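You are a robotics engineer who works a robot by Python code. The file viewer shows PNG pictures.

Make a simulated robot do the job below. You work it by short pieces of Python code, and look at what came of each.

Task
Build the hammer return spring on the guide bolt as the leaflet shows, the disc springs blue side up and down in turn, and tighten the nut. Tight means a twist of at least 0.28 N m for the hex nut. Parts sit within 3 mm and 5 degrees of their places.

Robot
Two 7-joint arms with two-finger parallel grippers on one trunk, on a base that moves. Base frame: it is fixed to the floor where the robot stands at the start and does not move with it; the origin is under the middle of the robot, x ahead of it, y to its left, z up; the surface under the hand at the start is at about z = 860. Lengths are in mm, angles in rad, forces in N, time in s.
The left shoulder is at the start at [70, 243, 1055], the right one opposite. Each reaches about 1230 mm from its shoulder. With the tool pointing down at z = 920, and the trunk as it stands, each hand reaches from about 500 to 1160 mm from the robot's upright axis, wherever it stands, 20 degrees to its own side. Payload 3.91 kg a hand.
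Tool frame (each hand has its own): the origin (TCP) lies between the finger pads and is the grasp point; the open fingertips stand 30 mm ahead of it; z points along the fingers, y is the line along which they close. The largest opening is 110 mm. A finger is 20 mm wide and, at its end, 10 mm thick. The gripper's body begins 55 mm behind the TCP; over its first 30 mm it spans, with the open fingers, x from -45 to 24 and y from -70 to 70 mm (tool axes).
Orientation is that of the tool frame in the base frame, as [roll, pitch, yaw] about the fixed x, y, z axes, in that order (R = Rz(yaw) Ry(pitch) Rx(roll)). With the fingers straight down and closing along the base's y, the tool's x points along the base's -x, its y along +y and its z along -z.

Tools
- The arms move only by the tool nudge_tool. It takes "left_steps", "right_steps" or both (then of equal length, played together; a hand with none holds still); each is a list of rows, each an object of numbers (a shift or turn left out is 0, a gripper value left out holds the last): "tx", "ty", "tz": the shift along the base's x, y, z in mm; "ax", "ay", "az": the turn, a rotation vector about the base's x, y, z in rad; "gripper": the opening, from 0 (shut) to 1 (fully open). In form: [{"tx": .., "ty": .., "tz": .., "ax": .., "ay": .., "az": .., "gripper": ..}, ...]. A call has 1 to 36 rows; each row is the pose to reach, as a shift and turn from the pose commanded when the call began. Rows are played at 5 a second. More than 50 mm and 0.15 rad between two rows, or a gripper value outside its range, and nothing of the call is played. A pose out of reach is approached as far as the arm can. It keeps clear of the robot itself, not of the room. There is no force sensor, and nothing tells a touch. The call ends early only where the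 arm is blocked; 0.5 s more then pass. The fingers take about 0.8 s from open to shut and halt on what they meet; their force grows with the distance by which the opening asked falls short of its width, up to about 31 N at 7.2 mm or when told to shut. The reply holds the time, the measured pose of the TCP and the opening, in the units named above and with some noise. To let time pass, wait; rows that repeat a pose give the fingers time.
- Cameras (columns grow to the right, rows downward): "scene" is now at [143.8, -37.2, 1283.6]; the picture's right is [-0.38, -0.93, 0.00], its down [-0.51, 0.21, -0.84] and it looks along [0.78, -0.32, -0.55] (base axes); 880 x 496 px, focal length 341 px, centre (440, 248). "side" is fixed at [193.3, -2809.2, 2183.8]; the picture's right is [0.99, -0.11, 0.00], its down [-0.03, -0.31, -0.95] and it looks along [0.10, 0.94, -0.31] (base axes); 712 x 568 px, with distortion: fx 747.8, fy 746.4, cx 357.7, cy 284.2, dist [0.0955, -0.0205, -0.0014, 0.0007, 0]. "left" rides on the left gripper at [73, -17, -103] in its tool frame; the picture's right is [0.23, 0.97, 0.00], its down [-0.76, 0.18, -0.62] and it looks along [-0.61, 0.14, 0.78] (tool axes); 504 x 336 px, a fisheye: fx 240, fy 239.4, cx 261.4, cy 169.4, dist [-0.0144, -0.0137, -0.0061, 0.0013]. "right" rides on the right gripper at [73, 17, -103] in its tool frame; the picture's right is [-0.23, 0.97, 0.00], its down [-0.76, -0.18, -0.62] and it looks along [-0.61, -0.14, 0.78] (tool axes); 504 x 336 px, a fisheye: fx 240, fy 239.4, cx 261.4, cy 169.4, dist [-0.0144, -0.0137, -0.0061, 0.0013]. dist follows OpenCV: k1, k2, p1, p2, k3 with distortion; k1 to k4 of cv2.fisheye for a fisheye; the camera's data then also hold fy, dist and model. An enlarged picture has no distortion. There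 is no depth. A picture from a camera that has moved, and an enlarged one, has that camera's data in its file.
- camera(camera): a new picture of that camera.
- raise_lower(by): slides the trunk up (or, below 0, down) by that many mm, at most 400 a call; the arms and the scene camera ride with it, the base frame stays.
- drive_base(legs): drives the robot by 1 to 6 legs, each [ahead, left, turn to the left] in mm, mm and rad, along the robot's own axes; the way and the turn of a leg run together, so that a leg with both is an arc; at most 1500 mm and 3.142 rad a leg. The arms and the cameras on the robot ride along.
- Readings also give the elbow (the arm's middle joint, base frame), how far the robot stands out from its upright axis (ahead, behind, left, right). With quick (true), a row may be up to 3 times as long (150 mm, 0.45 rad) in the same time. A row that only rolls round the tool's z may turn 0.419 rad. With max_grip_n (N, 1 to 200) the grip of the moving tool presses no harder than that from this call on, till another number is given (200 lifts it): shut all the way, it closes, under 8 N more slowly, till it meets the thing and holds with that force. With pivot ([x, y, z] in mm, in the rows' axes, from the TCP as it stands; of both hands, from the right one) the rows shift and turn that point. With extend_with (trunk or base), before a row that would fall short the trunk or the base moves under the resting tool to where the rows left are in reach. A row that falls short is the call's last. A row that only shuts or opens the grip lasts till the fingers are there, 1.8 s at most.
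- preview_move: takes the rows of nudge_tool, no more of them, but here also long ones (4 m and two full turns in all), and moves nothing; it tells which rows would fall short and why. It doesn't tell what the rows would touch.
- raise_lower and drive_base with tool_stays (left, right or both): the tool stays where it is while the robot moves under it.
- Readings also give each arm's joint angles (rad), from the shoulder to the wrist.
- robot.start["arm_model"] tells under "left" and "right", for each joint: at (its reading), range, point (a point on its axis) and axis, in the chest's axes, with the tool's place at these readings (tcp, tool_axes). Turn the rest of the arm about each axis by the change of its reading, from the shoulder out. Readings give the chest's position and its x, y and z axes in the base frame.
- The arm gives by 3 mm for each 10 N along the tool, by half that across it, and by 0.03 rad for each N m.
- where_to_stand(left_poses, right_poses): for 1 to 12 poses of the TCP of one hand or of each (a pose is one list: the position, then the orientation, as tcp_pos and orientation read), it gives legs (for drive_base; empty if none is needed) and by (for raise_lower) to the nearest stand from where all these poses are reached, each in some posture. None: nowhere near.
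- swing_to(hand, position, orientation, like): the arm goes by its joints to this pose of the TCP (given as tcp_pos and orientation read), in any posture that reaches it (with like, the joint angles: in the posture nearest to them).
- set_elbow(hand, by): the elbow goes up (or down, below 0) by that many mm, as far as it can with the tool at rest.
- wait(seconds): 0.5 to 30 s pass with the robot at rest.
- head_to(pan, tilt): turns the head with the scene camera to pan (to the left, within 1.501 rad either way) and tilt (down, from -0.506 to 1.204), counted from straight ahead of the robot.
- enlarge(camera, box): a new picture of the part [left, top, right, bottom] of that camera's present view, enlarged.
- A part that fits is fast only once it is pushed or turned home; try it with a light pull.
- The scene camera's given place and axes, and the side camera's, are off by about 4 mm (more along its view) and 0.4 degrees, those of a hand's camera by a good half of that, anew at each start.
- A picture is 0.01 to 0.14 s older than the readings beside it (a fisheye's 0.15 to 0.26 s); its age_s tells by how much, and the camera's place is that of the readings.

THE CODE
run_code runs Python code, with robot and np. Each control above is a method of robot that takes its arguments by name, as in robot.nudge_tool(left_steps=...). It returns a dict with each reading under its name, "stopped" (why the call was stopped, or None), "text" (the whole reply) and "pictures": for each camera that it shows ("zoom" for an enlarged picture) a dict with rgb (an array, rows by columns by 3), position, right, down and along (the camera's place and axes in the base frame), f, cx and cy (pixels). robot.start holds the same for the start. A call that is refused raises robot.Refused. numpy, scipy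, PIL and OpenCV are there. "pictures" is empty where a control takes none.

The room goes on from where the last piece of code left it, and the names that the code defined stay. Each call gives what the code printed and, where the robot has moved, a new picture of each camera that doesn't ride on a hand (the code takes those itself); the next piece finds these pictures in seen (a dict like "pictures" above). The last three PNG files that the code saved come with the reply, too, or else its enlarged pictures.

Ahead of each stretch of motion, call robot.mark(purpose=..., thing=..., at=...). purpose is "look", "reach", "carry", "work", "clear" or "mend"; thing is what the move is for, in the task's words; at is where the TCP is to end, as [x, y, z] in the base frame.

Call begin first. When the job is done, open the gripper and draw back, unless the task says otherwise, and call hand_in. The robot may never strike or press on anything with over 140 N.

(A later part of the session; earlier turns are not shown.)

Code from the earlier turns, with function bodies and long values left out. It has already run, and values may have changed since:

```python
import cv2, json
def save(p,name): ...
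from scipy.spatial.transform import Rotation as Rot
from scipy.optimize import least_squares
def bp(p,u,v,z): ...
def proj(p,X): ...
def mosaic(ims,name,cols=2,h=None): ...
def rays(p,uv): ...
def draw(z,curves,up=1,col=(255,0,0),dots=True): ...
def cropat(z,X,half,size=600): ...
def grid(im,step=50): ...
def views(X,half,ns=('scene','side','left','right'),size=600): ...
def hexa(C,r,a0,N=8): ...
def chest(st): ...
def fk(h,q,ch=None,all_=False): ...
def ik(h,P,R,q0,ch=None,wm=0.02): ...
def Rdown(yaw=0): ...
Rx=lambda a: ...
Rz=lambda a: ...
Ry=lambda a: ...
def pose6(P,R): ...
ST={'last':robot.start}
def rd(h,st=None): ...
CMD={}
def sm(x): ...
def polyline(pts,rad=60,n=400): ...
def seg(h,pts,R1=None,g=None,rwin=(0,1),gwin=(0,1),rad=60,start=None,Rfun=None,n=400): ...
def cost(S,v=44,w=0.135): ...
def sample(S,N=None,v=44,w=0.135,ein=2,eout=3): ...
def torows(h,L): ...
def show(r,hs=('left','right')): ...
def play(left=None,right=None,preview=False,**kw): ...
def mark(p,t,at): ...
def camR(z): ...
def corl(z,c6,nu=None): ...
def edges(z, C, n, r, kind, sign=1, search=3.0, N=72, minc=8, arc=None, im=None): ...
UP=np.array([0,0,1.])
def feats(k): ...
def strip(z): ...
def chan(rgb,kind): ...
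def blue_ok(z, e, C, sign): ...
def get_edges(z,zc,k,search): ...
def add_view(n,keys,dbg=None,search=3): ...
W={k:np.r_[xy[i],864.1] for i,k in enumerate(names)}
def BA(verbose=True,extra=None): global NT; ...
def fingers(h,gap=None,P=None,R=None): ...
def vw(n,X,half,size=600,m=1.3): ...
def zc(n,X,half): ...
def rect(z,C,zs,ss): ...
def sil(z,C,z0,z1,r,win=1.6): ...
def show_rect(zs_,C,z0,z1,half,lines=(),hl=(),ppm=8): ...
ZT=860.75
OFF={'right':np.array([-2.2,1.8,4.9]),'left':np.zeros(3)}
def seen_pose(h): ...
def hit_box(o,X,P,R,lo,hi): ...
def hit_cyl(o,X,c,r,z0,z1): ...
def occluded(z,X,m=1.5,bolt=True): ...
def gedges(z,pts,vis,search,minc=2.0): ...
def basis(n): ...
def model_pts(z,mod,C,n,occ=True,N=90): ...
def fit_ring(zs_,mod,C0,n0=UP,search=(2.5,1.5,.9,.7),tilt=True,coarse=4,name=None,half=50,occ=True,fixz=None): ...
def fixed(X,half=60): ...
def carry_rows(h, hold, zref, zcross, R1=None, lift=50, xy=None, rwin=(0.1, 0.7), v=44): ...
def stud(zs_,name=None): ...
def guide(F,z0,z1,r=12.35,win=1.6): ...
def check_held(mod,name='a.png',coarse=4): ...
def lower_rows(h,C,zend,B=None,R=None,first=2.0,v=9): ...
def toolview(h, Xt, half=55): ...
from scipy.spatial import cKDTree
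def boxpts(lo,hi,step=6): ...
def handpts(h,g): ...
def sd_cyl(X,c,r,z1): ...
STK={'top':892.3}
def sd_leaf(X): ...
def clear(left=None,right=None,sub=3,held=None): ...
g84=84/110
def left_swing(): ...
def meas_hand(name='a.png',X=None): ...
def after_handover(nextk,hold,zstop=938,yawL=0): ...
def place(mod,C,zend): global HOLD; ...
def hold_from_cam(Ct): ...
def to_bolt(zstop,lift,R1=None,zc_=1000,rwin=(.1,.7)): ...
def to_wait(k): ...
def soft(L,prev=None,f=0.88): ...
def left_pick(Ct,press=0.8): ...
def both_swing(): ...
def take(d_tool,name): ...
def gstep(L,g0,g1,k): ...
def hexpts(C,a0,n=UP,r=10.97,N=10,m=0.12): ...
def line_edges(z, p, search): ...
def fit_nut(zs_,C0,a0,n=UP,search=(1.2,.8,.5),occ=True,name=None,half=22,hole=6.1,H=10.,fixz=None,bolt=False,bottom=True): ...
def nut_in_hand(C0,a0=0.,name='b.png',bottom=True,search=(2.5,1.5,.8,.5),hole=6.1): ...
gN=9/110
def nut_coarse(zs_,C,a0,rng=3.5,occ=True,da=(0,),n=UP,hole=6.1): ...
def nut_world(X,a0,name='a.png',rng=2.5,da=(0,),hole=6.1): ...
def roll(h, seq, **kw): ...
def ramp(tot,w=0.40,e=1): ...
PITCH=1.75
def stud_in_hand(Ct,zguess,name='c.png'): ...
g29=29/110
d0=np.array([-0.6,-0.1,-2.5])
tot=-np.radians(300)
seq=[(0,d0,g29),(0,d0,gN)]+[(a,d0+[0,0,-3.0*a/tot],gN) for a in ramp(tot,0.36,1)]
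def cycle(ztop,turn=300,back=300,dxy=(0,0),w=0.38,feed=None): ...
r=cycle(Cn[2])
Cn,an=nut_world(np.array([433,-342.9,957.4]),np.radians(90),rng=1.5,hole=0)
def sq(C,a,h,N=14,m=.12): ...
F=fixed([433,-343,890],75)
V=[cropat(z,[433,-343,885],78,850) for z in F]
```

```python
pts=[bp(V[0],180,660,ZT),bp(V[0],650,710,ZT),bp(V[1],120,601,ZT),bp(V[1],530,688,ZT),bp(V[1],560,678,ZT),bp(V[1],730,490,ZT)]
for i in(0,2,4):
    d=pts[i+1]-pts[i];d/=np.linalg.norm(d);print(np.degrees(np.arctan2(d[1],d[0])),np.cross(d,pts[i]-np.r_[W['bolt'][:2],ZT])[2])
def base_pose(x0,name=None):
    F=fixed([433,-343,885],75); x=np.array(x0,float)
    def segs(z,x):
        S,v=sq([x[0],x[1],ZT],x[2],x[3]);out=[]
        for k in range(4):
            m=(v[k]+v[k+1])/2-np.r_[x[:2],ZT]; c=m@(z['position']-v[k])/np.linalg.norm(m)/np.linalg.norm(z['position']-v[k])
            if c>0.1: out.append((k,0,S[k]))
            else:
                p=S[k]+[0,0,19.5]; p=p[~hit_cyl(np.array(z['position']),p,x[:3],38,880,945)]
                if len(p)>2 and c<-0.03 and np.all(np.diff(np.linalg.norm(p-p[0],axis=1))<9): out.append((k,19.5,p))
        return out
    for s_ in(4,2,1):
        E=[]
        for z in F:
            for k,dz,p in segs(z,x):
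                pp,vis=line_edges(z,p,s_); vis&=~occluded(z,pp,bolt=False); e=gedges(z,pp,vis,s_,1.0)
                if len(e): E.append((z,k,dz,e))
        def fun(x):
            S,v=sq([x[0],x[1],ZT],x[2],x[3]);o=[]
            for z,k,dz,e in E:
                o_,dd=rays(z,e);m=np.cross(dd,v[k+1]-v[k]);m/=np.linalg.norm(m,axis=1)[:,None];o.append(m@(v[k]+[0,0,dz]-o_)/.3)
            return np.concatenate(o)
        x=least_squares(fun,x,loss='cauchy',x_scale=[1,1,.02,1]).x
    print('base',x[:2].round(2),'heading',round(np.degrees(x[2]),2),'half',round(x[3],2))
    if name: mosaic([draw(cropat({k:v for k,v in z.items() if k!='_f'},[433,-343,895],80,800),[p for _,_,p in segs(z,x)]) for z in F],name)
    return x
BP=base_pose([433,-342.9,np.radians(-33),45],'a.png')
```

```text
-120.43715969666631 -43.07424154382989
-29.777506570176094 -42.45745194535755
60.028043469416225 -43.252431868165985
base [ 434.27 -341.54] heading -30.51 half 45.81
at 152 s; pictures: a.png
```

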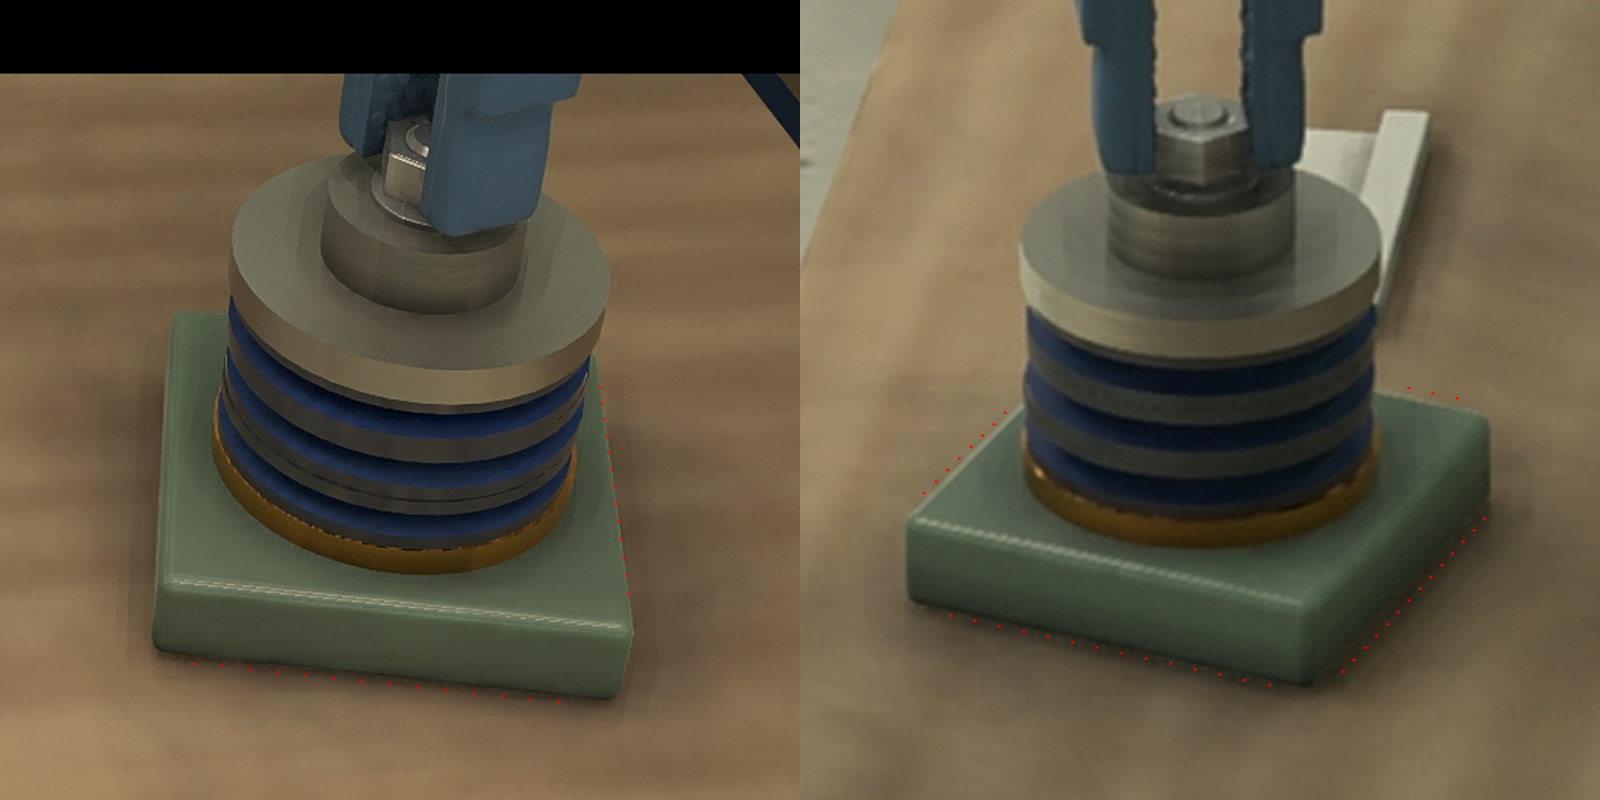

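```python
def handpts(h,g):
    g=g*55; s=-1 if h=='left' else 1
    f=[boxpts([-10,g,5],[10,g+10,30],4),boxpts([-10,-g-10,5],[10,-g,30],4),boxpts([-11,g,-55],[11,g+17,5]),boxpts([-11,-g-17,-55],[11,-g,5])]
    b=[boxpts([-28,-72,-125],[28,72,-55],8),boxpts([-48,-30,-125],[-28,30,-55],8),boxpts([-45,-48,-235],[45,48,-125],12),boxpts([28,s*17-22,-140],[98,s*17+22,-88],6)]
    return np.concatenate(f+b)
STK['top']=944.6
az=np.radians(59.9); u=np.array([np.cos(az),np.sin(az),0]); tl=np.radians(30)
zt_=-u*np.cos(tl)-UP*np.sin(tl); xt_=-u*np.sin(tl)+UP*np.cos(tl); RH=np.stack([xt_,np.cross(zt_,xt_),zt_],1); print(np.linalg.det(RH))
OFF['left']=np.array([-3.3,1.3,1.6])
tip=np.r_[W['bolt'][:2],874.0]+u*22; tgH=tip-30*zt_-OFF['left']
P,R=CMD['left']
SL=seg('left',[tgH-zt_*150+[0,0,25],tgH-zt_*60,tgH],RH,g=1.0,gwin=(0,.1),rwin=(0.05,.75),rad=[80,30])
LH=gstep(soft(sample(SL,eout=5)),g84,1.0,2); print(len(LH))
def railpts(): 
    c=np.array([[501,-168],[478,-255],[430,-242],[452,-156]]); a,b=np.meshgrid(np.linspace(0,1,20),np.linspace(0,1,12))
    X=c[0]+a.reshape(-1,1)*(c[1]-c[0])+b.reshape(-1,1)*(c[3]-c[0]); blk=boxpts([552,-236,868],[578,-218,868.5])
    return np.concatenate([np.c_[X,np.full(len(X),868.)],blk])
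Pr,Rr=CMD['right']
backs=ramp(np.radians(300),0.41,1); LRb=[(Pr,Rz(a)@Rr,g29) for a in backs]
clear(LH,LRb,sub=2)
T=cKDTree(railpts())
print('rail',[round(T.query(handpts('left',g)@R_.T+P_+OFF['left'])[0].min()) for P_,R_,g in LH[-8:]])
XL=handpts('left',.8)@RH.T+tgH+OFF['left']; TL=cKDTree(XL)
print('sweep',[round(TL.query(handpts('right',g29)@(Rz(a)@Rr).T+Pr-[0,0,2]+OFF['right'])[0].min()) for a in np.radians(np.arange(0,301,15))])
_=play(left=LH,preview=True)
ch=chest(ST['last']); q=np.array(ST['last']['left_joint angles'])
for P_,R_,g in LH[::4]+[LH[-1]]:
    q,e=ik('left',P_,R_,q,ch); pts=fk('left',q,ch,True)[2]; print(q.round(2),round(e,1),pts[3].round(),pts[5].round())
```

```text
1.0000000000000002
21
lbolt [543 516 463 424 388 356 326 299 272 247 222 196 168 138 105  82  64  53  47  45  45]
lstack [518 491 438 399 363 331 301 273 247 221 196 170 142 112  82  59  42  30  25  23  23]
ltable [120 118 114 109 105 102 100  99  98  99 100 101 101  89  65  42  26  15   8   5   5]
rbolt [3 8 8 8 8 8 8 8 8 8 8 8 8 8 8 8 8 8 8 8 8]
rstack [4 4 4 4 4 4 4 4 4 4 4 4 4 4 4 4 4 4 4 4 4]
hands [485 447 394 357 318 297 249 217 193 182 161 133 128 102  90  74  56  38  28  25  25]
rail [82, 58, 35, 27, 18, 11, 7, 7]
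sweep [23, 15, 12, 12, 14, 12, 14, 26, 35, 31, 29, 26, 23, 15, 12, 12, 14, 12, 14, 25, 24]
preview 21 every row is in reach
[ 1.97  1.09 -1.71  2.25 -1.29  1.63 -1.98] 0.0 [ 220.  708. 1160.] [ 452.  266. 1199.]
[ 1.88  0.82 -1.67  2.1  -1.06  1.48 -1.64] 0.0 [ 335.  616. 1173.] [ 517.  150. 1185.]
[ 1.67  0.65 -1.52  1.95 -0.88  1.31 -1.3 ] 0.0 [ 406.  545. 1103.] [ 576.   76. 1146.]
[ 1.44  0.45 -1.35  1.82 -0.9   1.06 -0.94] 0.0 [456. 450. 996.] [ 602.  -20. 1087.]
[ 1.31  0.28 -1.37  1.78 -1.09  0.92 -0.82] 0.0 [472. 358. 926.] [ 561. -129. 1004.]
[ 1.28  0.22 -1.39  1.77 -1.15  0.89 -0.79] 0.0 [473. 330. 910.] [ 543. -160.  982.]
[ 1.28  0.22 -1.39  1.77 -1.16  0.9  -0.79] 0.0 [473. 330. 909.] [ 543. -160.  982.]
at 152 s; pictures: scene, side
```

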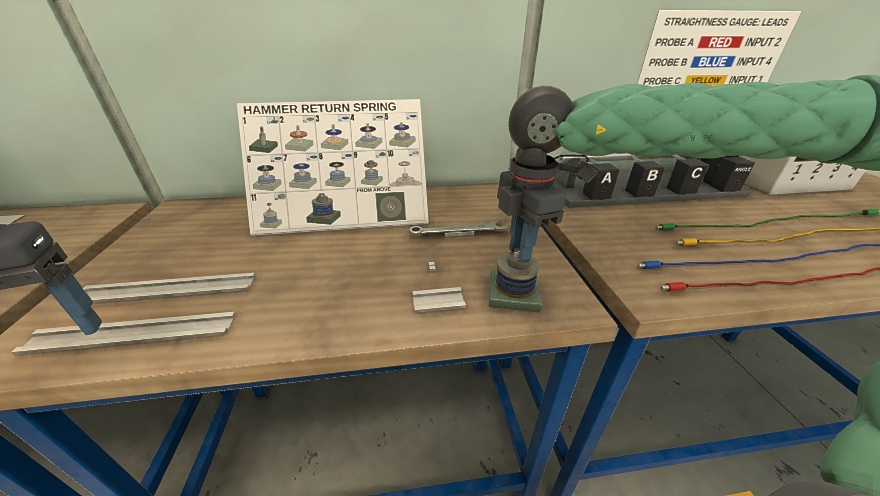

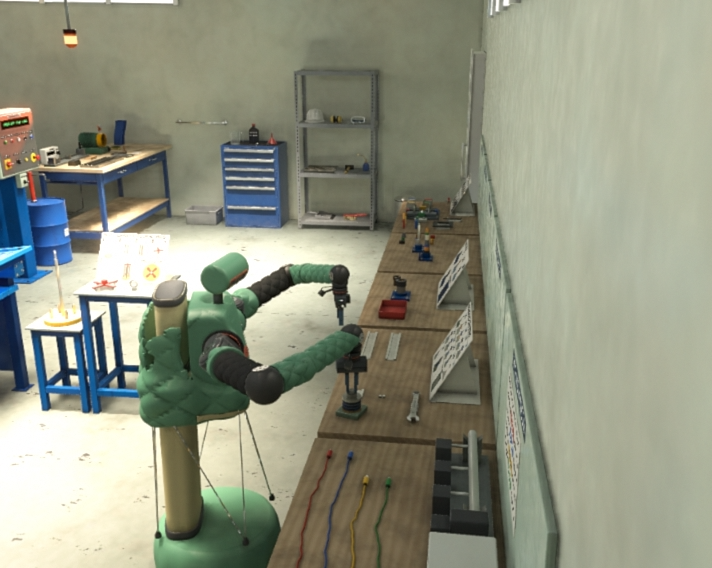

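```python
r=cycle(957.35,turn=240,back=240,dxy=(-0.2,0.1))
Cn,an=nut_world(np.array([433,-342.9,956.2]),np.radians(90),rng=1.0,hole=0)
def base_pic():
    z=zc('scene',[433,-343,885],75); return z
def base_heading(z=None):
    # heading from the bright upper front edge and the lower front edge of the base, scene camera
    out=[]
    for n_,a_,zz in(('scene',np.radians(150),ZT+19.0),('side',np.radians(240),ZT+19.0)):
        z=zc(n_,[433,-343,885],75); nn=np.array([np.cos(a_),np.sin(a_),0]); t=np.array([-nn[1],nn[0],0])
        ss=np.linspace(-34,34,35); ww=np.arange(34,56,0.1); S,Wv=np.meshgrid(ss,ww)
        X=np.r_[W['bolt'][:2],zz]+S[...,None]*t+Wv[...,None]*nn
        uv=(proj(z,X.reshape(-1,3))-.5).reshape(*S.shape,2).astype(np.float32)
        im=cv2.remap(cv2.GaussianBlur(z['rgb'].astype(np.float32),(0,0),1.5),uv[...,0],uv[...,1],cv2.INTER_LINEAR)[...,1]
        g=-np.gradient(im,axis=0); g[ww<39]=0; w=ww[g.argmax(0)]
        k=least_squares(lambda p:p[0]*ss+p[1]-w,[0,np.median(w)],loss='cauchy',f_scale=.3).x
        out.append((round(-30-np.degrees(np.arctan(k[0])),2),round(k[1],2)))
    return out
print(base_heading())
```

```text
rows 27
right pos [ 436.  -345.2  977.3] err [ 0.9 -0.2  1.9] rot err [-1.  -2.6 -5.2] gap 18.3 q [ 2.35  1.23 -2.17  2.3  -1.3   1.52  2.57] elb [125.4, -737.4, 1186.1]
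t 159.0 stopped None chest [-103.8, -1.6, 1053.4]
nut [ 432.88 -342.74  956.13] corner az 28.3 pts 71 med 0.6
off [-0.12  0.16 -2.42] held-cmd [ -2.23   2.25 -19.26]
[(np.float64(-30.36), np.float64(44.55)), (np.float64(-30.7), np.float64(45.67))]
at 159 s; pictures: scene, side, a.png
```

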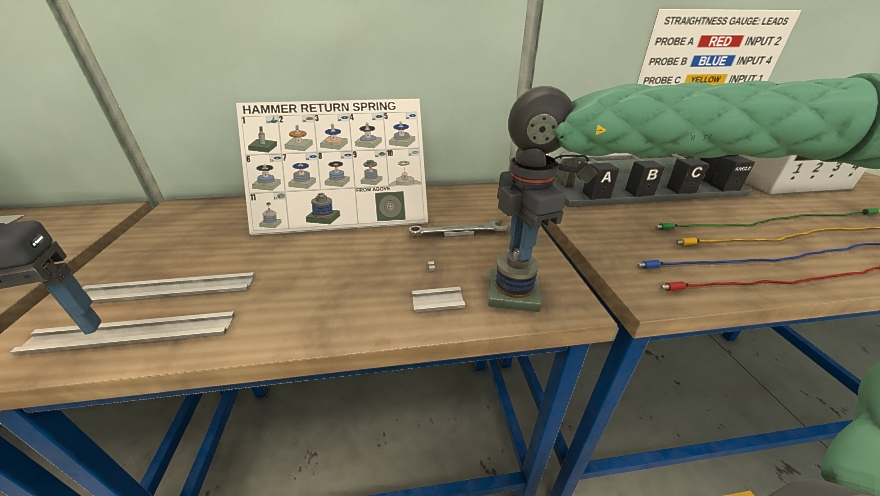

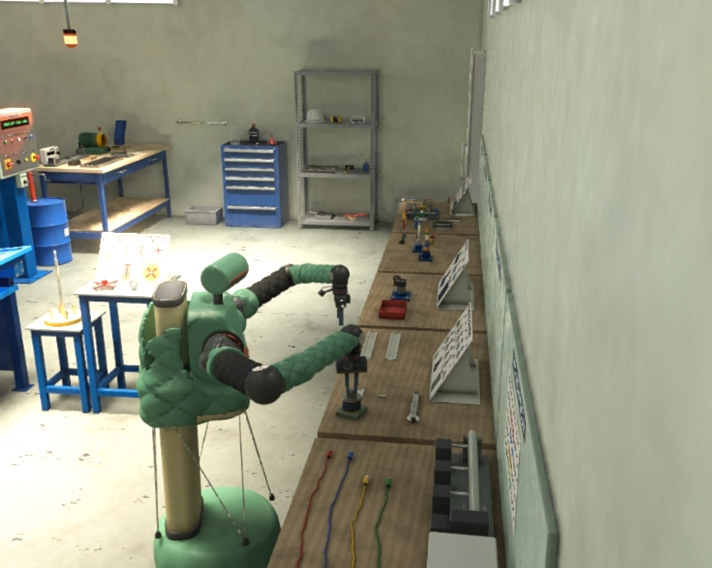

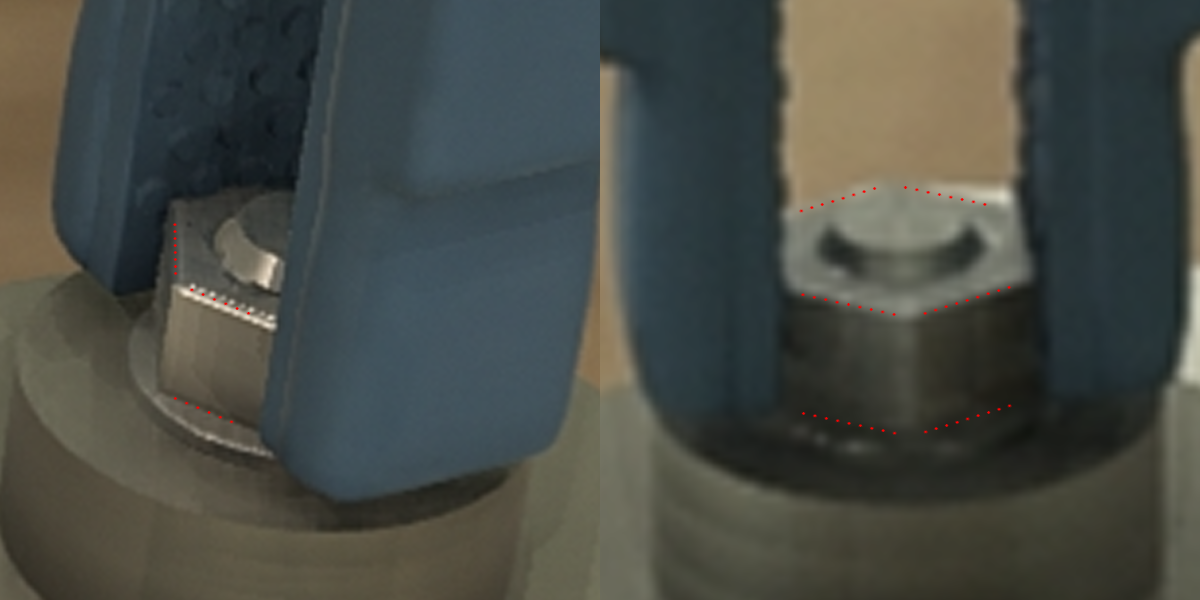

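```python
def feel():
    r=ST['last']; P,R=rd('right'); e=Rot.from_matrix(R@CMD['right'][1].T).as_rotvec()[2]*1000; bh=base_heading()
    yaw=np.degrees(np.arctan2(-CMD['right'][1][1,0],-CMD['right'][1][0,0]))
    print('>> yaw',round(yaw,1),'lag mrad',round(e,1),'gap',r['right_finger_gap'],'j7',r['right_joint angles'][6],'base',[(float(a),float(b)) for a,b in bh]); return e,r['right_finger_gap'],bh[0][0]
r=cycle(956.15+0.3,turn=55,back=240,w=0.3,feed=0.25)
e,g,bh=feel(); k=0
while e<3 and g<18.7 and abs(bh+30.36)<0.8 and k<7 and not r['stopped']:
    a=np.radians(15); r=roll('right',[(-a*.6,np.array([0,0,-.04]),gN),(-a,np.array([0,0,-.07]),gN)]); e,g,bh=feel(); k+=1
Cn,an=nut_world(np.array([433,-342.9,955.7]),Rot.from_matrix(CMD['right'][1]@Rdown().T).as_rotvec()[2],rng=1.0,hole=0,da=np.radians([-3,0,3,6,10]))
save(cropat(toolview('right',[1,1.6,19],25),[1,1.6,23],22),'b.png')
```

```text
rows 19
right pos [ 435.6 -343.9  977.7] err [0.5 1.1 2.6] rot err [-1.9 -1.8 -2.1] gap 18.3 q [ 2.21  1.25 -2.01  2.3  -1.32  1.57 -0.65] elb [131.1, -745.8, 1162.1]
t 164.0 stopped None chest [-103.4, -0.6, 1055.0]
>> yaw -85.0 lag mrad -2.1 gap 18.3 j7 -0.649 base [(-30.27, 44.59), (-30.68, 45.64)]
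rows 2
right pos [ 435.7 -343.9  977.6] err [0.6 1.1 2.6] rot err [-2.4 -2.2 -1.3] gap 18.3 q [ 2.22  1.25 -2.03  2.3  -1.32  1.56 -0.39] elb [127.3, -747.0, 1164.6]
t 164.7 stopped None chest [-103.7, -0.4, 1055.4]
>> yaw -100.0 lag mrad -1.3 gap 18.3 j7 -0.387 base [(-30.38, 44.62), (-30.71, 45.73)]
rows 2
right pos [ 435.8 -343.9  977.5] err [0.7 1.1 2.5] rot err [-1.9 -4.2 -1.5] gap 18.3 q [ 2.22  1.25 -2.02  2.3  -1.32  1.57 -0.13] elb [130.7, -745.9, 1164.0]
t 165.4 stopped None chest [-103.5, -0.6, 1055.2]
>> yaw -115.0 lag mrad -1.5 gap 18.3 j7 -0.127 base [(-30.27, 44.66), (-30.65, 45.65)]
rows 2
right pos [ 435.9 -343.9  977.5] err [0.8 1.1 2.6] rot err [-4.5 -2.2 -0.7] gap 18.3 q [ 2.24  1.24 -2.05  2.3  -1.32  1.56  0.13] elb [130.8, -743.1, 1167.6]
t 166.1 stopped None chest [-103.5, -1.7, 1052.8]
>> yaw -130.0 lag mrad -0.7 gap 18.3 j7 0.133 base [(-30.24, 44.62), (-30.66, 45.7)]
rows 2
right pos [ 436.  -344.   977.4] err [0.9 1.  2.6] rot err [-2.5  0.7  0.1] gap 18.3 q [ 2.25  1.24 -2.06  2.3  -1.32  1.55  0.39] elb [128.7, -744.4, 1172.6]
t 166.8 stopped None chest [-103.7, -0.2, 1055.8]
>> yaw -145.0 lag mrad 0.1 gap 18.3 j7 0.391 base [(-30.21, 44.56), (-30.81, 45.68)]
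rows 2
right pos [ 436.  -344.1  977.3] err [0.9 0.9 2.6] rot err [-3.4 -1.2  3.9] gap 18.3 q [ 2.24  1.24 -2.06  2.3  -1.32  1.56  0.65] elb [128.9, -742.8, 1170.3]
t 167.6 stopped None chest [-103.7, -0.3, 1055.7]
>> yaw -160.0 lag mrad 3.9 gap 18.3 j7 0.651 base [(-30.24, 44.71), (-30.69, 45.7)]
nut [ 432.53 -342.44  954.67] corner az 21.2 pts 31 med 0.29
off [-0.47  0.46 -3.88] held-cmd [ -2.58   2.55 -20.08]
at 168 s; pictures: scene, side, a.png, b.png
```

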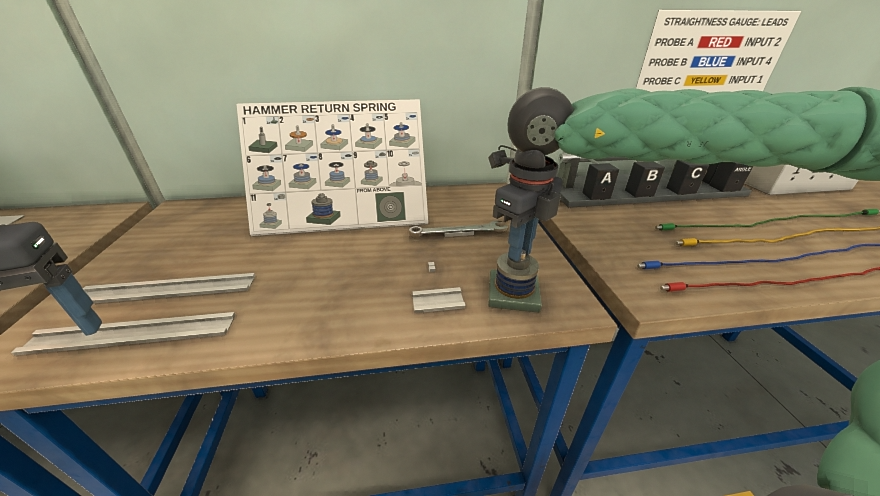

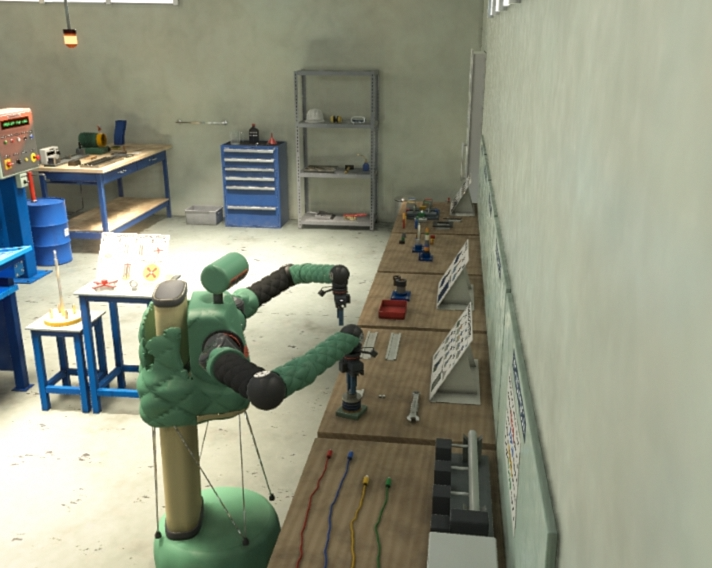

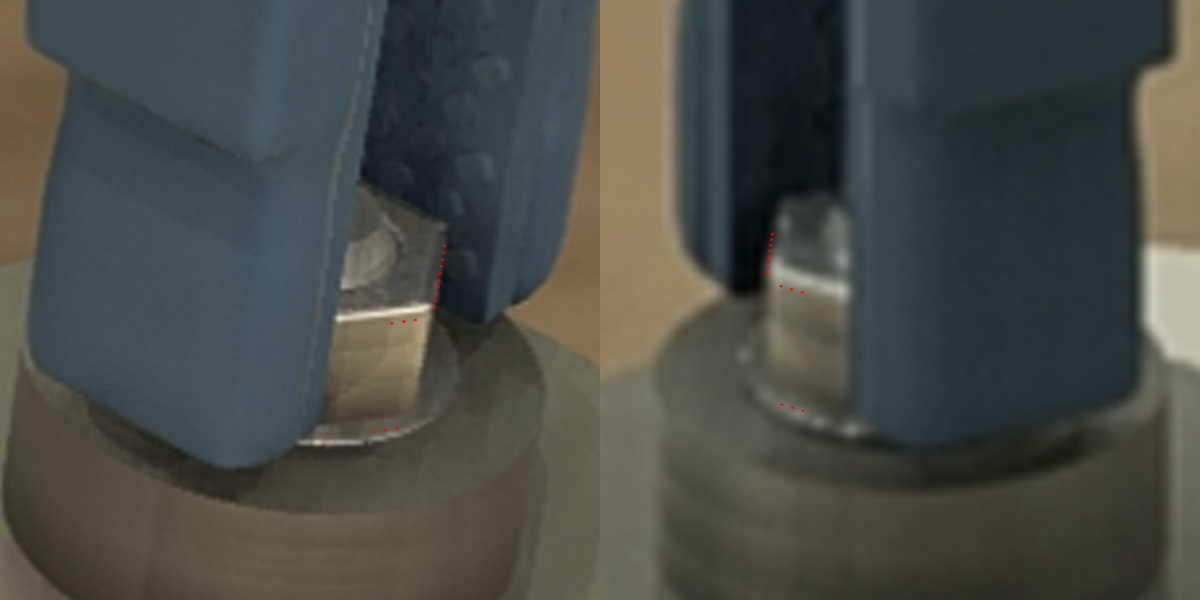

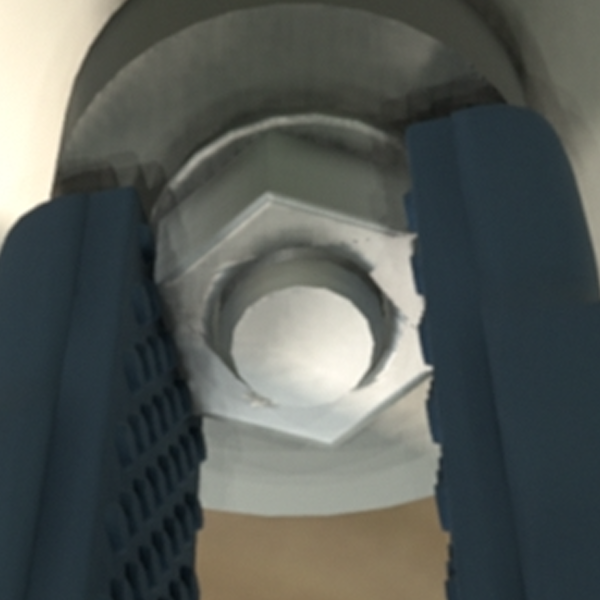

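```python
k=0; mark('work','hex nut',CMD['right'][0])
while e<11 and g<18.9 and abs(bh+30.3)<0.8 and k<4 and not r['stopped']:
    a=np.radians(10); r=roll('right',[(-a*.6,np.zeros(3),gN),(-a,np.zeros(3),gN)]); e,g,bh=feel(); k+=1
save(cropat(toolview('right',[1,1.6,19],25),[1,1.6,23],22),'b.png')
```

```text
rows 2
right pos [ 436.  -344.2  977.3] err [0.9 0.8 2.6] rot err [-2.6 -0.5  0.5] gap 18.3 q [ 2.27  1.24 -2.08  2.3  -1.32  1.55  0.82] elb [124.5, -743.0, 1171.7]
t 168.3 stopped None chest [-103.6, -0.9, 1053.9]
>> yaw -170.0 lag mrad 0.5 gap 18.3 j7 0.824 base [(-30.36, 44.6), (-30.61, 45.66)]
rows 2
right pos [ 435.9 -344.1  977.2] err [0.8 0.9 2.5] rot err [ 0.4 -5.  -3. ] gap 18.3 q [ 2.26  1.24 -2.08  2.3  -1.32  1.55  1.  ] elb [128.7, -743.6, 1173.2]
t 169.1 stopped None chest [-103.5, -1.2, 1053.9]
>> yaw -180.0 lag mrad -3.0 gap 18.3 j7 1.005 base [(-30.39, 44.67), (-30.57, 45.78)]
rows 2
right pos [ 435.9 -344.2  977.2] err [0.8 0.8 2.5] rot err [-0.6  0.1  1.5] gap 18.3 q [ 2.28  1.24 -2.09  2.3  -1.32  1.54  1.17] elb [126.8, -743.0, 1176.4]
t 169.8 stopped None chest [-103.5, -1.5, 1055.9]
>> yaw 170.0 lag mrad 1.5 gap 18.3 j7 1.173 base [(-30.33, 44.75), (-30.65, 45.72)]
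rows 2
right pos [ 435.9 -344.2  977.2] err [0.8 0.8 2.5] rot err [-1.2 -1.7  1.1] gap 18.3 q [ 2.27  1.24 -2.09  2.3  -1.32  1.54  1.35] elb [129.1, -743.2, 1177.7]
t 170.6 stopped None chest [-103.7, -1.9, 1056.0]
>> yaw 160.0 lag mrad 1.1 gap 18.3 j7 1.347 base [(-30.27, 44.85), (-30.74, 45.73)]
at 171 s; pictures: scene, side, b.png
```

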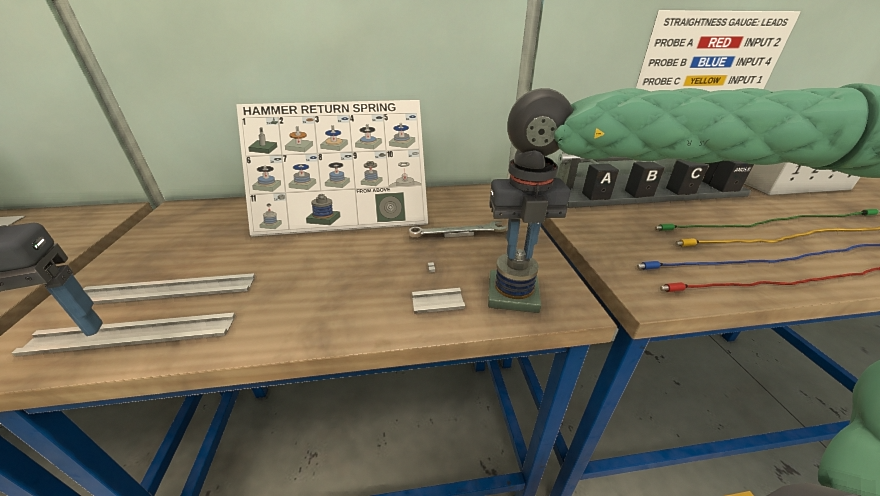

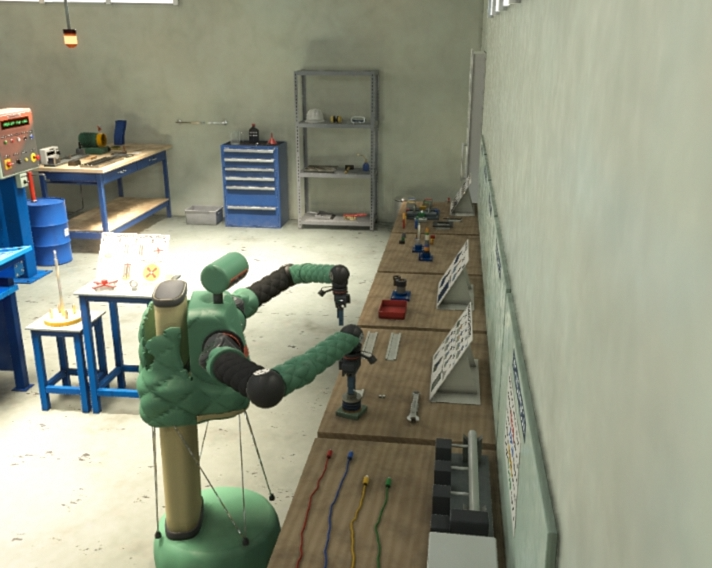

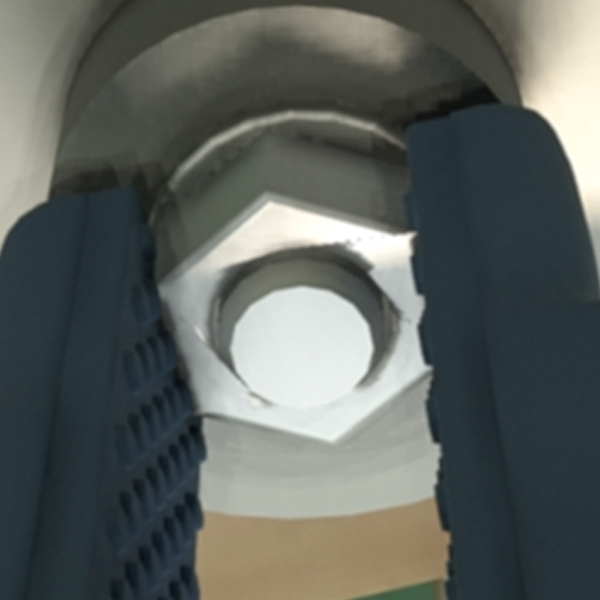

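```python
Cn,an=nut_world(np.array([433,-342.9,955.3]),np.radians(160),rng=1.0,hole=0)
F=fixed([433,-343,935],50)
C,n=fit_ring(F,[(19,0,'near'),(36,-14,'near'),(36,-22,'near')],[433.44,-342.6,944.55],coarse=0,tilt=False,search=(1,.6))
Cw,n=fit_ring(F,[(12,0,'near')],[432.9,-343.3,946.1],coarse=0,tilt=False,search=(1,.6))
mosaic(show_rect(fixed([433,-343,950],25),W['bolt'],932,968,20,ppm=22),'b.png')
```

```text
nut [ 433.46 -343.    954.32] corner az 37.7 pts 60 med 0.83
off [ 0.46 -0.1  -4.23] held-cmd [ -1.64   1.99 -20.43]
fit [ 433.2  -342.28  944.44] axis [0. 0. 1.] pts 216 med 0.24
fit [ 432.32 -342.77  945.82] axis [ 0. -0.  1.] pts 31 med 0.13
at 171 s; pictures: a.png, b.png
```

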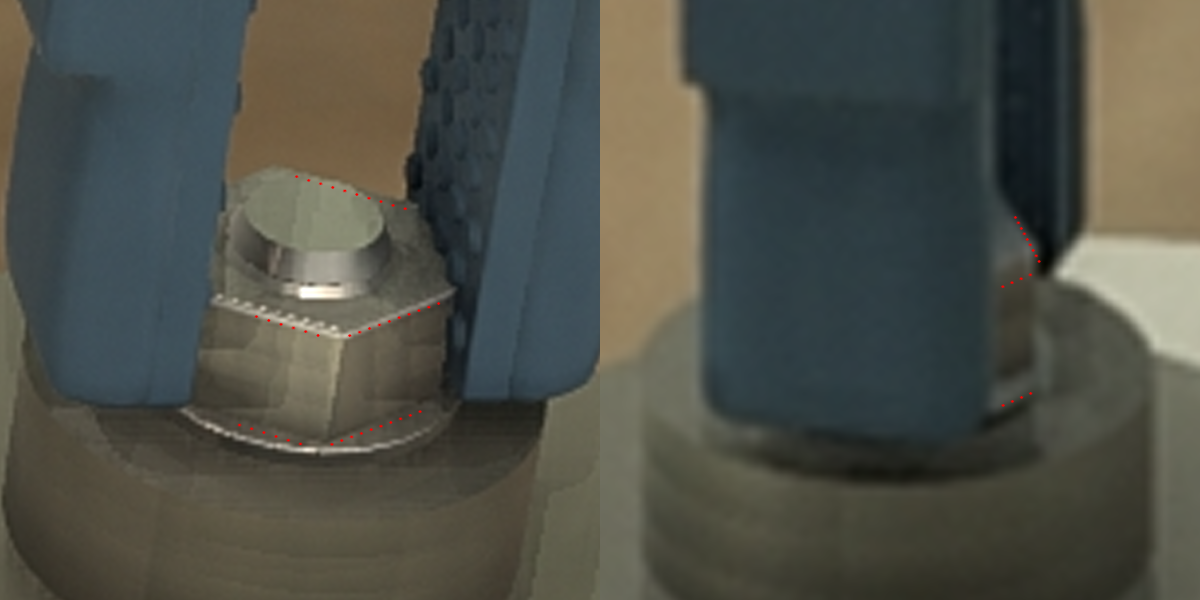

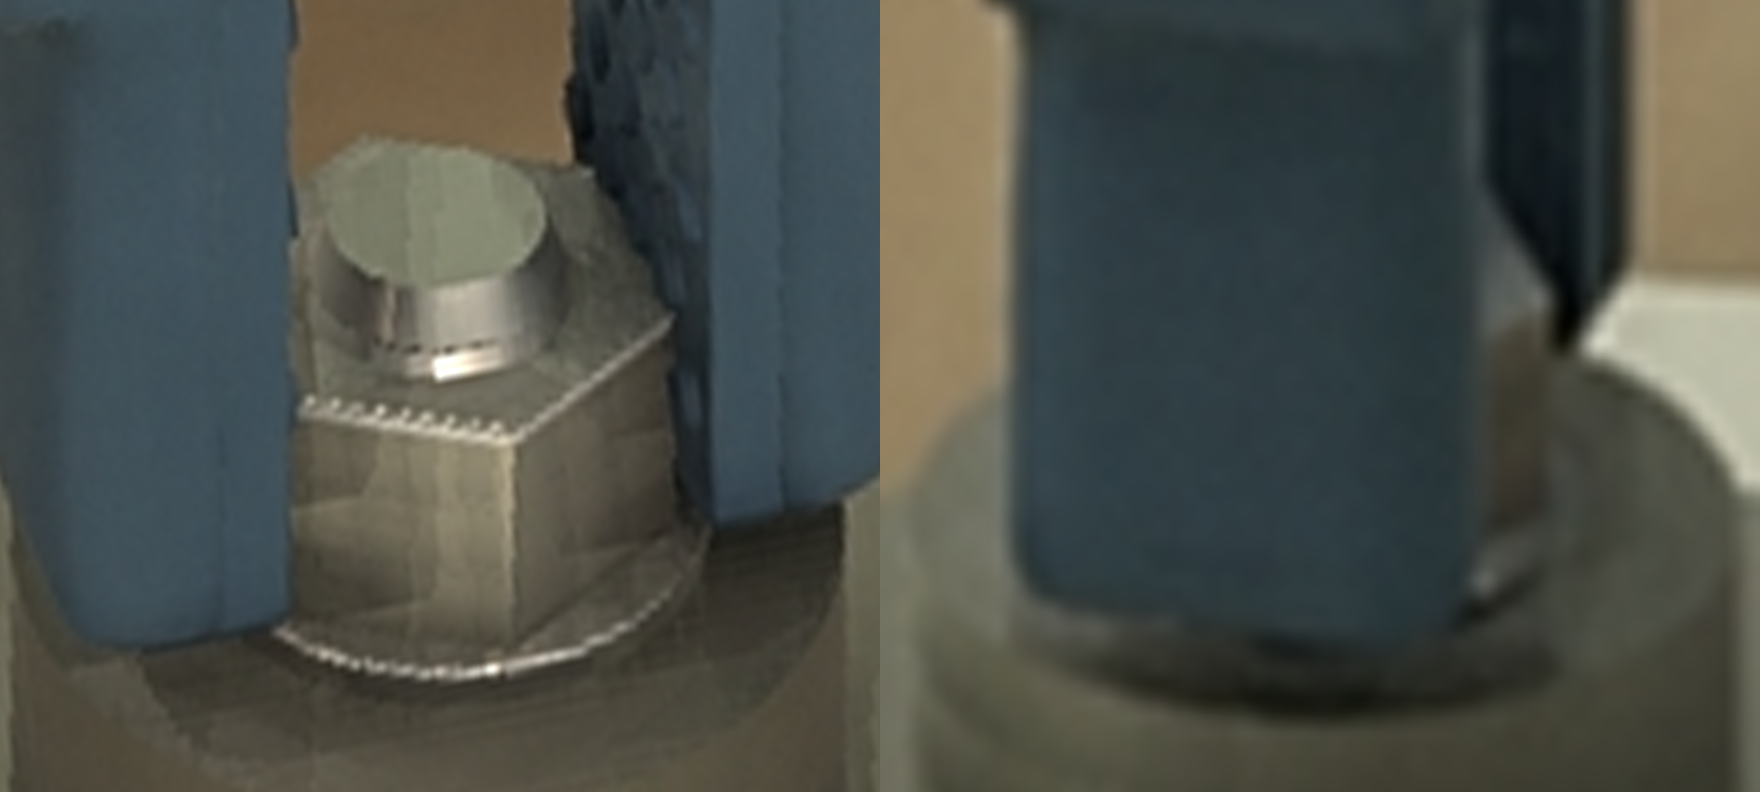

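```python
ims=[]; k=0
def handcrop(): return cropat(toolview('right',[1,1.6,19],25),[1,1.6,23],22,450)
ims.append(handcrop())
while e<7 and g<18.7 and abs(bh+30.3)<0.8 and k<5 and not r['stopped']:
    a=np.radians(15); r=roll('right',[(-a*.6,np.array([0,0,-.03]),gN),(-a,np.array([0,0,-.05]),gN)]); e,g,bh=feel(); k+=1; ims.append(handcrop())
mosaic(ims,'b.png',cols=3)
```

```text
rows 2
right pos [ 436.4 -342.9  977. ] err [1.3 2.1 2.3] rot err [-4.2 -3.2  0.9] gap 18.3 q [ 2.3   1.24 -2.11  2.3  -1.31  1.54  1.61] elb [128.1, -743.5, 1178.8]
t 171.3 stopped None chest [-104.0, -0.3, 1055.2]
>> yaw 145.0 lag mrad 0.9 gap 18.3 j7 1.609 base [(-30.17, 44.62), (-30.64, 45.68)]
rows 2
right pos [ 436.3 -342.9  976.9] err [1.2 2.1 2.3] rot err [-5.4  0.2  0.7] gap 18.3 q [ 2.32  1.23 -2.14  2.3  -1.31  1.53  1.87] elb [121.5, -740.5, 1182.3]
t 172.0 stopped None chest [-104.2, -0.3, 1053.3]
>> yaw 130.0 lag mrad 0.7 gap 18.3 j7 1.866 base [(-30.37, 44.57), (-30.69, 45.71)]
rows 2
right pos [ 436.3 -342.9  976.9] err [1.2 2.1 2.3] rot err [-3.  -0.7  8.5] gap 18.3 q [ 2.32  1.23 -2.14  2.3  -1.31  1.53  2.12] elb [121.5, -740.5, 1182.3]
t 172.7 stopped None chest [-104.2, -0.3, 1053.4]
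>> yaw 115.0 lag mrad 8.5 gap 18.3 j7 2.121 base [(-30.31, 44.73), (-30.68, 45.77)]
at 173 s; pictures: scene, side, b.png
```

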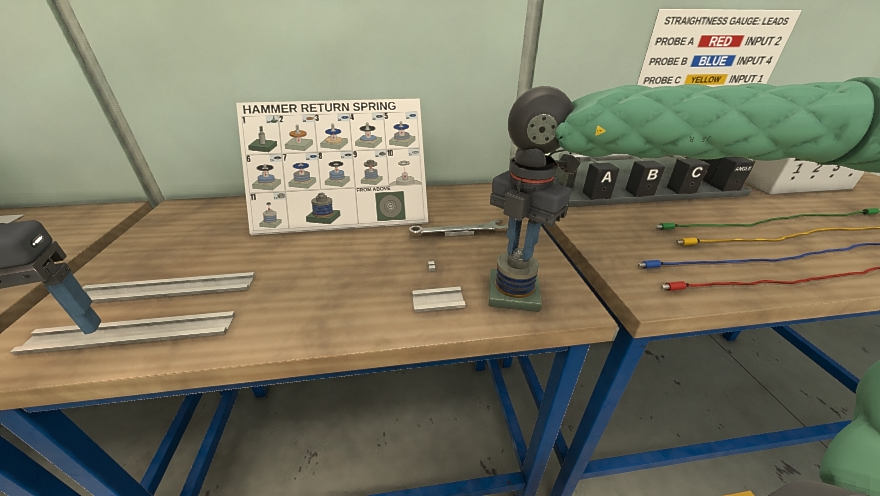

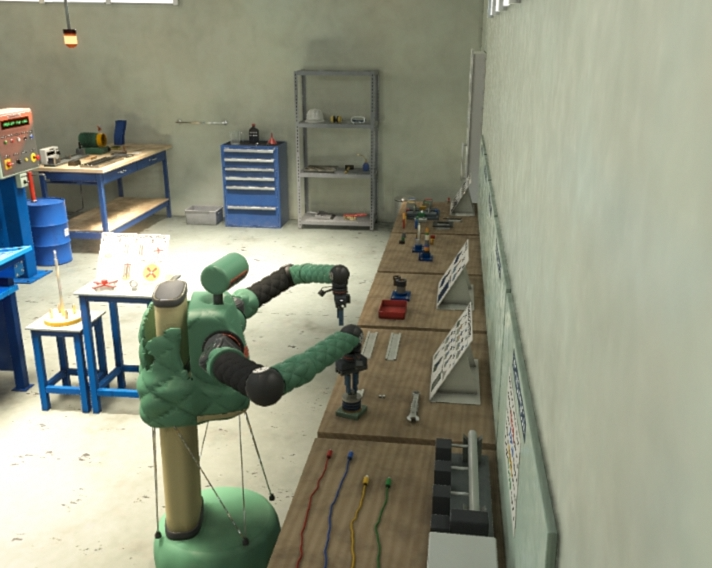

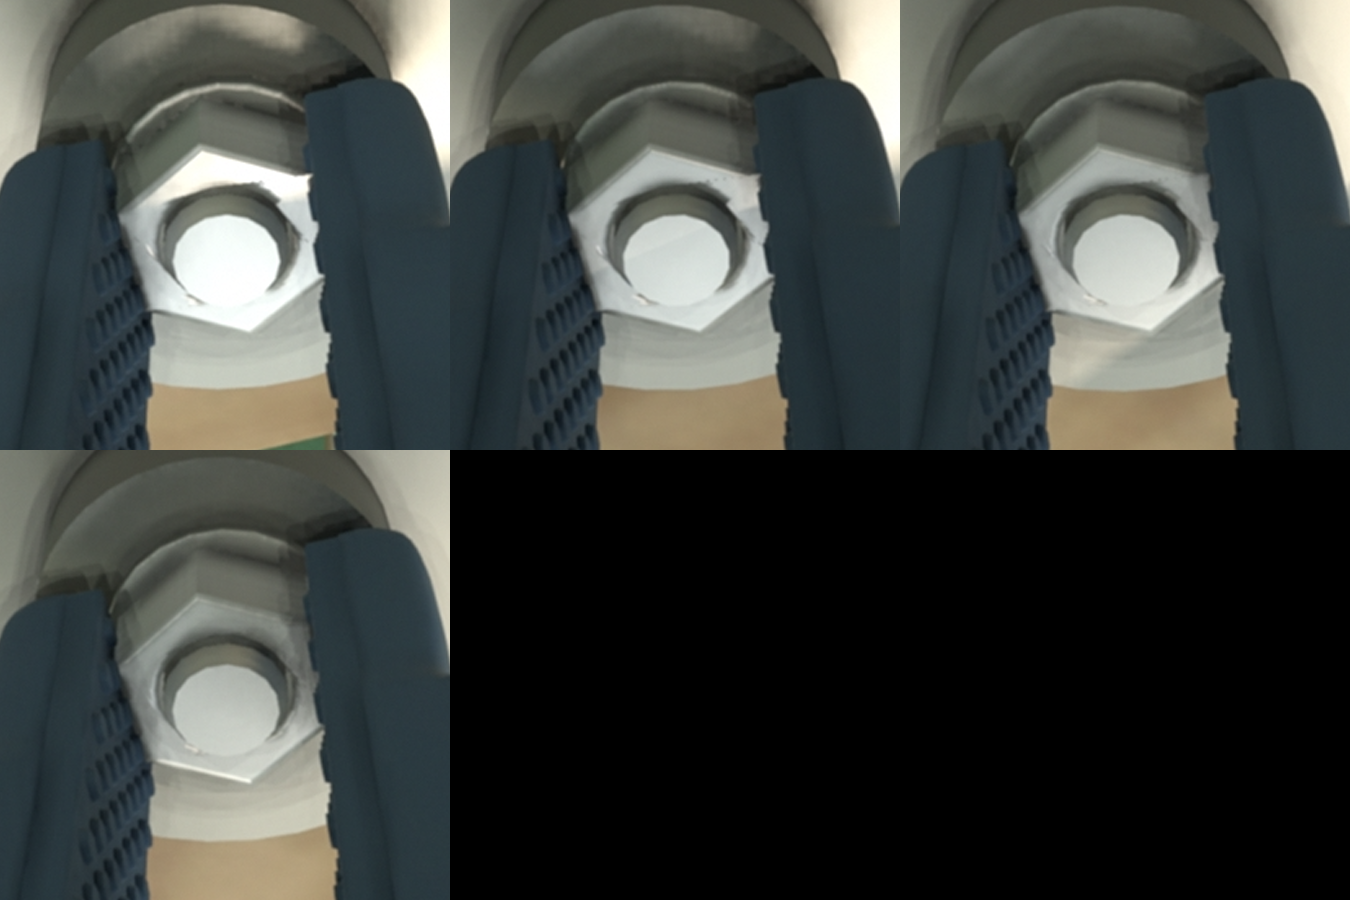

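```python
ims=[handcrop()]
a=np.radians(8); r=roll('right',[(-a*.6,np.zeros(3),gN),(-a,np.zeros(3),gN)]); e,g,bh=feel(); ims.append(handcrop())
mosaic(ims,'b.png',cols=2)
```

```text
rows 2
right pos [ 436.2 -342.9  976.8] err [1.1 2.1 2.2] rot err [-3.  -0.3  7.1] gap 18.3 q [ 2.33  1.23 -2.15  2.3  -1.31  1.52  2.26] elb [126.2, -743.9, 1184.7]
t 173.4 stopped None chest [-104.8, -0.4, 1055.1]
>> yaw 107.0 lag mrad 7.1 gap 18.3 j7 2.262 base [(-30.38, 44.78), (-30.86, 45.7)]
at 173 s; pictures: scene, side, b.png
```

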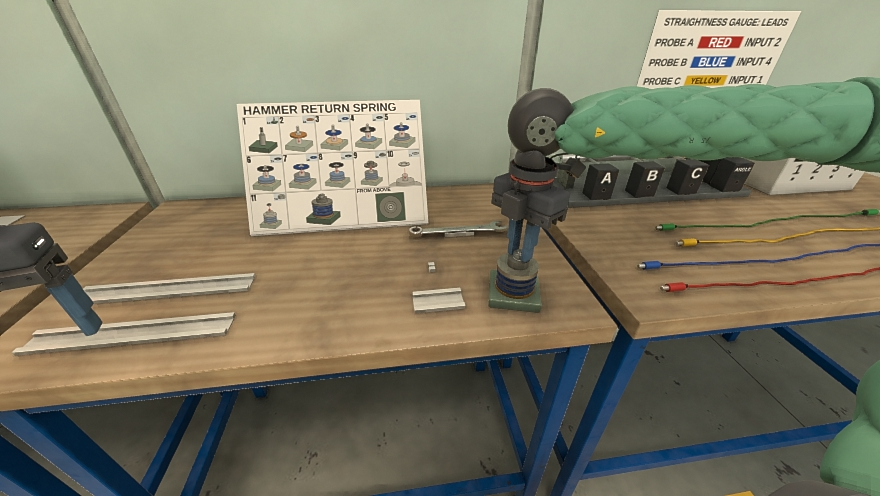

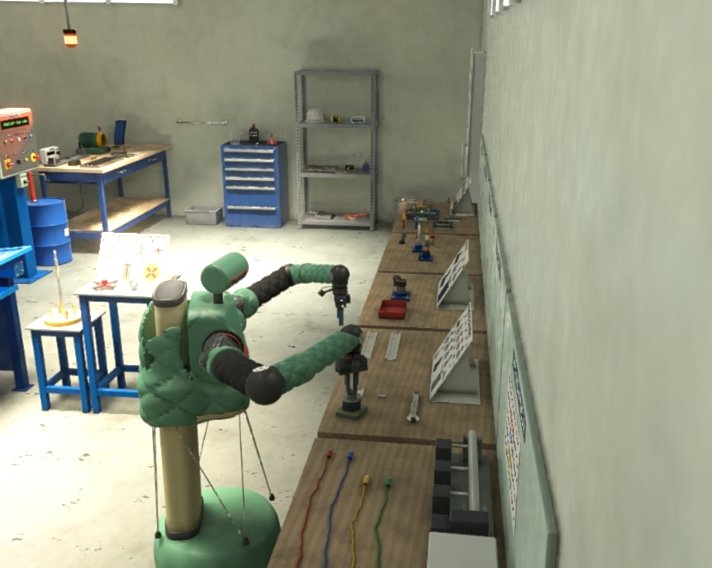

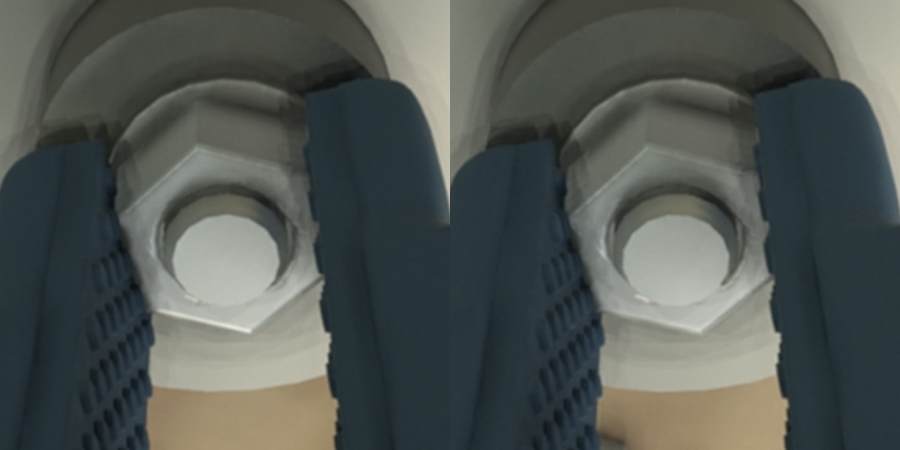

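```python
ims=[handcrop()];k=0
while e<14 and g<19.2 and abs(bh+30.3)<1.0 and k<3 and not r['stopped']:
    a=np.radians(10); r=roll('right',[(-a*.6,np.zeros(3),gN),(-a,np.zeros(3),gN)]); e,g,bh=feel(); ims.append(handcrop()); k+=1
mosaic(ims,'b.png',cols=4)
```

```text
rows 2
right pos [ 436.2 -342.8  976.8] err [1.1 2.2 2.2] rot err [-4.   0.1 12.6] gap 18.3 q [ 2.32  1.23 -2.15  2.3  -1.31  1.52  2.43] elb [126.5, -740.2, 1185.4]
t 174.0 stopped None chest [-105.1, -0.9, 1055.7]
>> yaw 97.0 lag mrad 12.6 gap 18.3 j7 2.433 base [(-30.32, 44.74), (-30.69, 45.72)]
rows 2
right pos [ 436.2 -342.8  976.8] err [1.1 2.2 2.2] rot err [-2.   0.7  9.2] gap 18.0 q [ 2.35  1.22 -2.17  2.3  -1.3   1.51  2.61] elb [124.2, -738.8, 1186.8]
t 174.8 stopped None chest [-105.1, -2.0, 1054.5]
>> yaw 87.0 lag mrad 9.2 gap 18.0 j7 2.606 base [(-30.34, 44.8), (-30.75, 45.66)]
rows 2
right pos [ 436.3 -342.8  976.7] err [1.2 2.2 2.1] rot err [-1.6  2.  11.7] gap 18.0 q [ 2.35  1.22 -2.17  2.3  -1.3   1.52  2.78] elb [123.9, -743.2, 1189.8]
t 175.4 stopped None chest [-104.8, -1.7, 1054.4]
>> yaw 77.0 lag mrad 11.7 gap 18.0 j7 2.775 base [(-30.46, 44.82), (-30.7, 45.67)]
at 175 s; pictures: scene, side, b.png
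```

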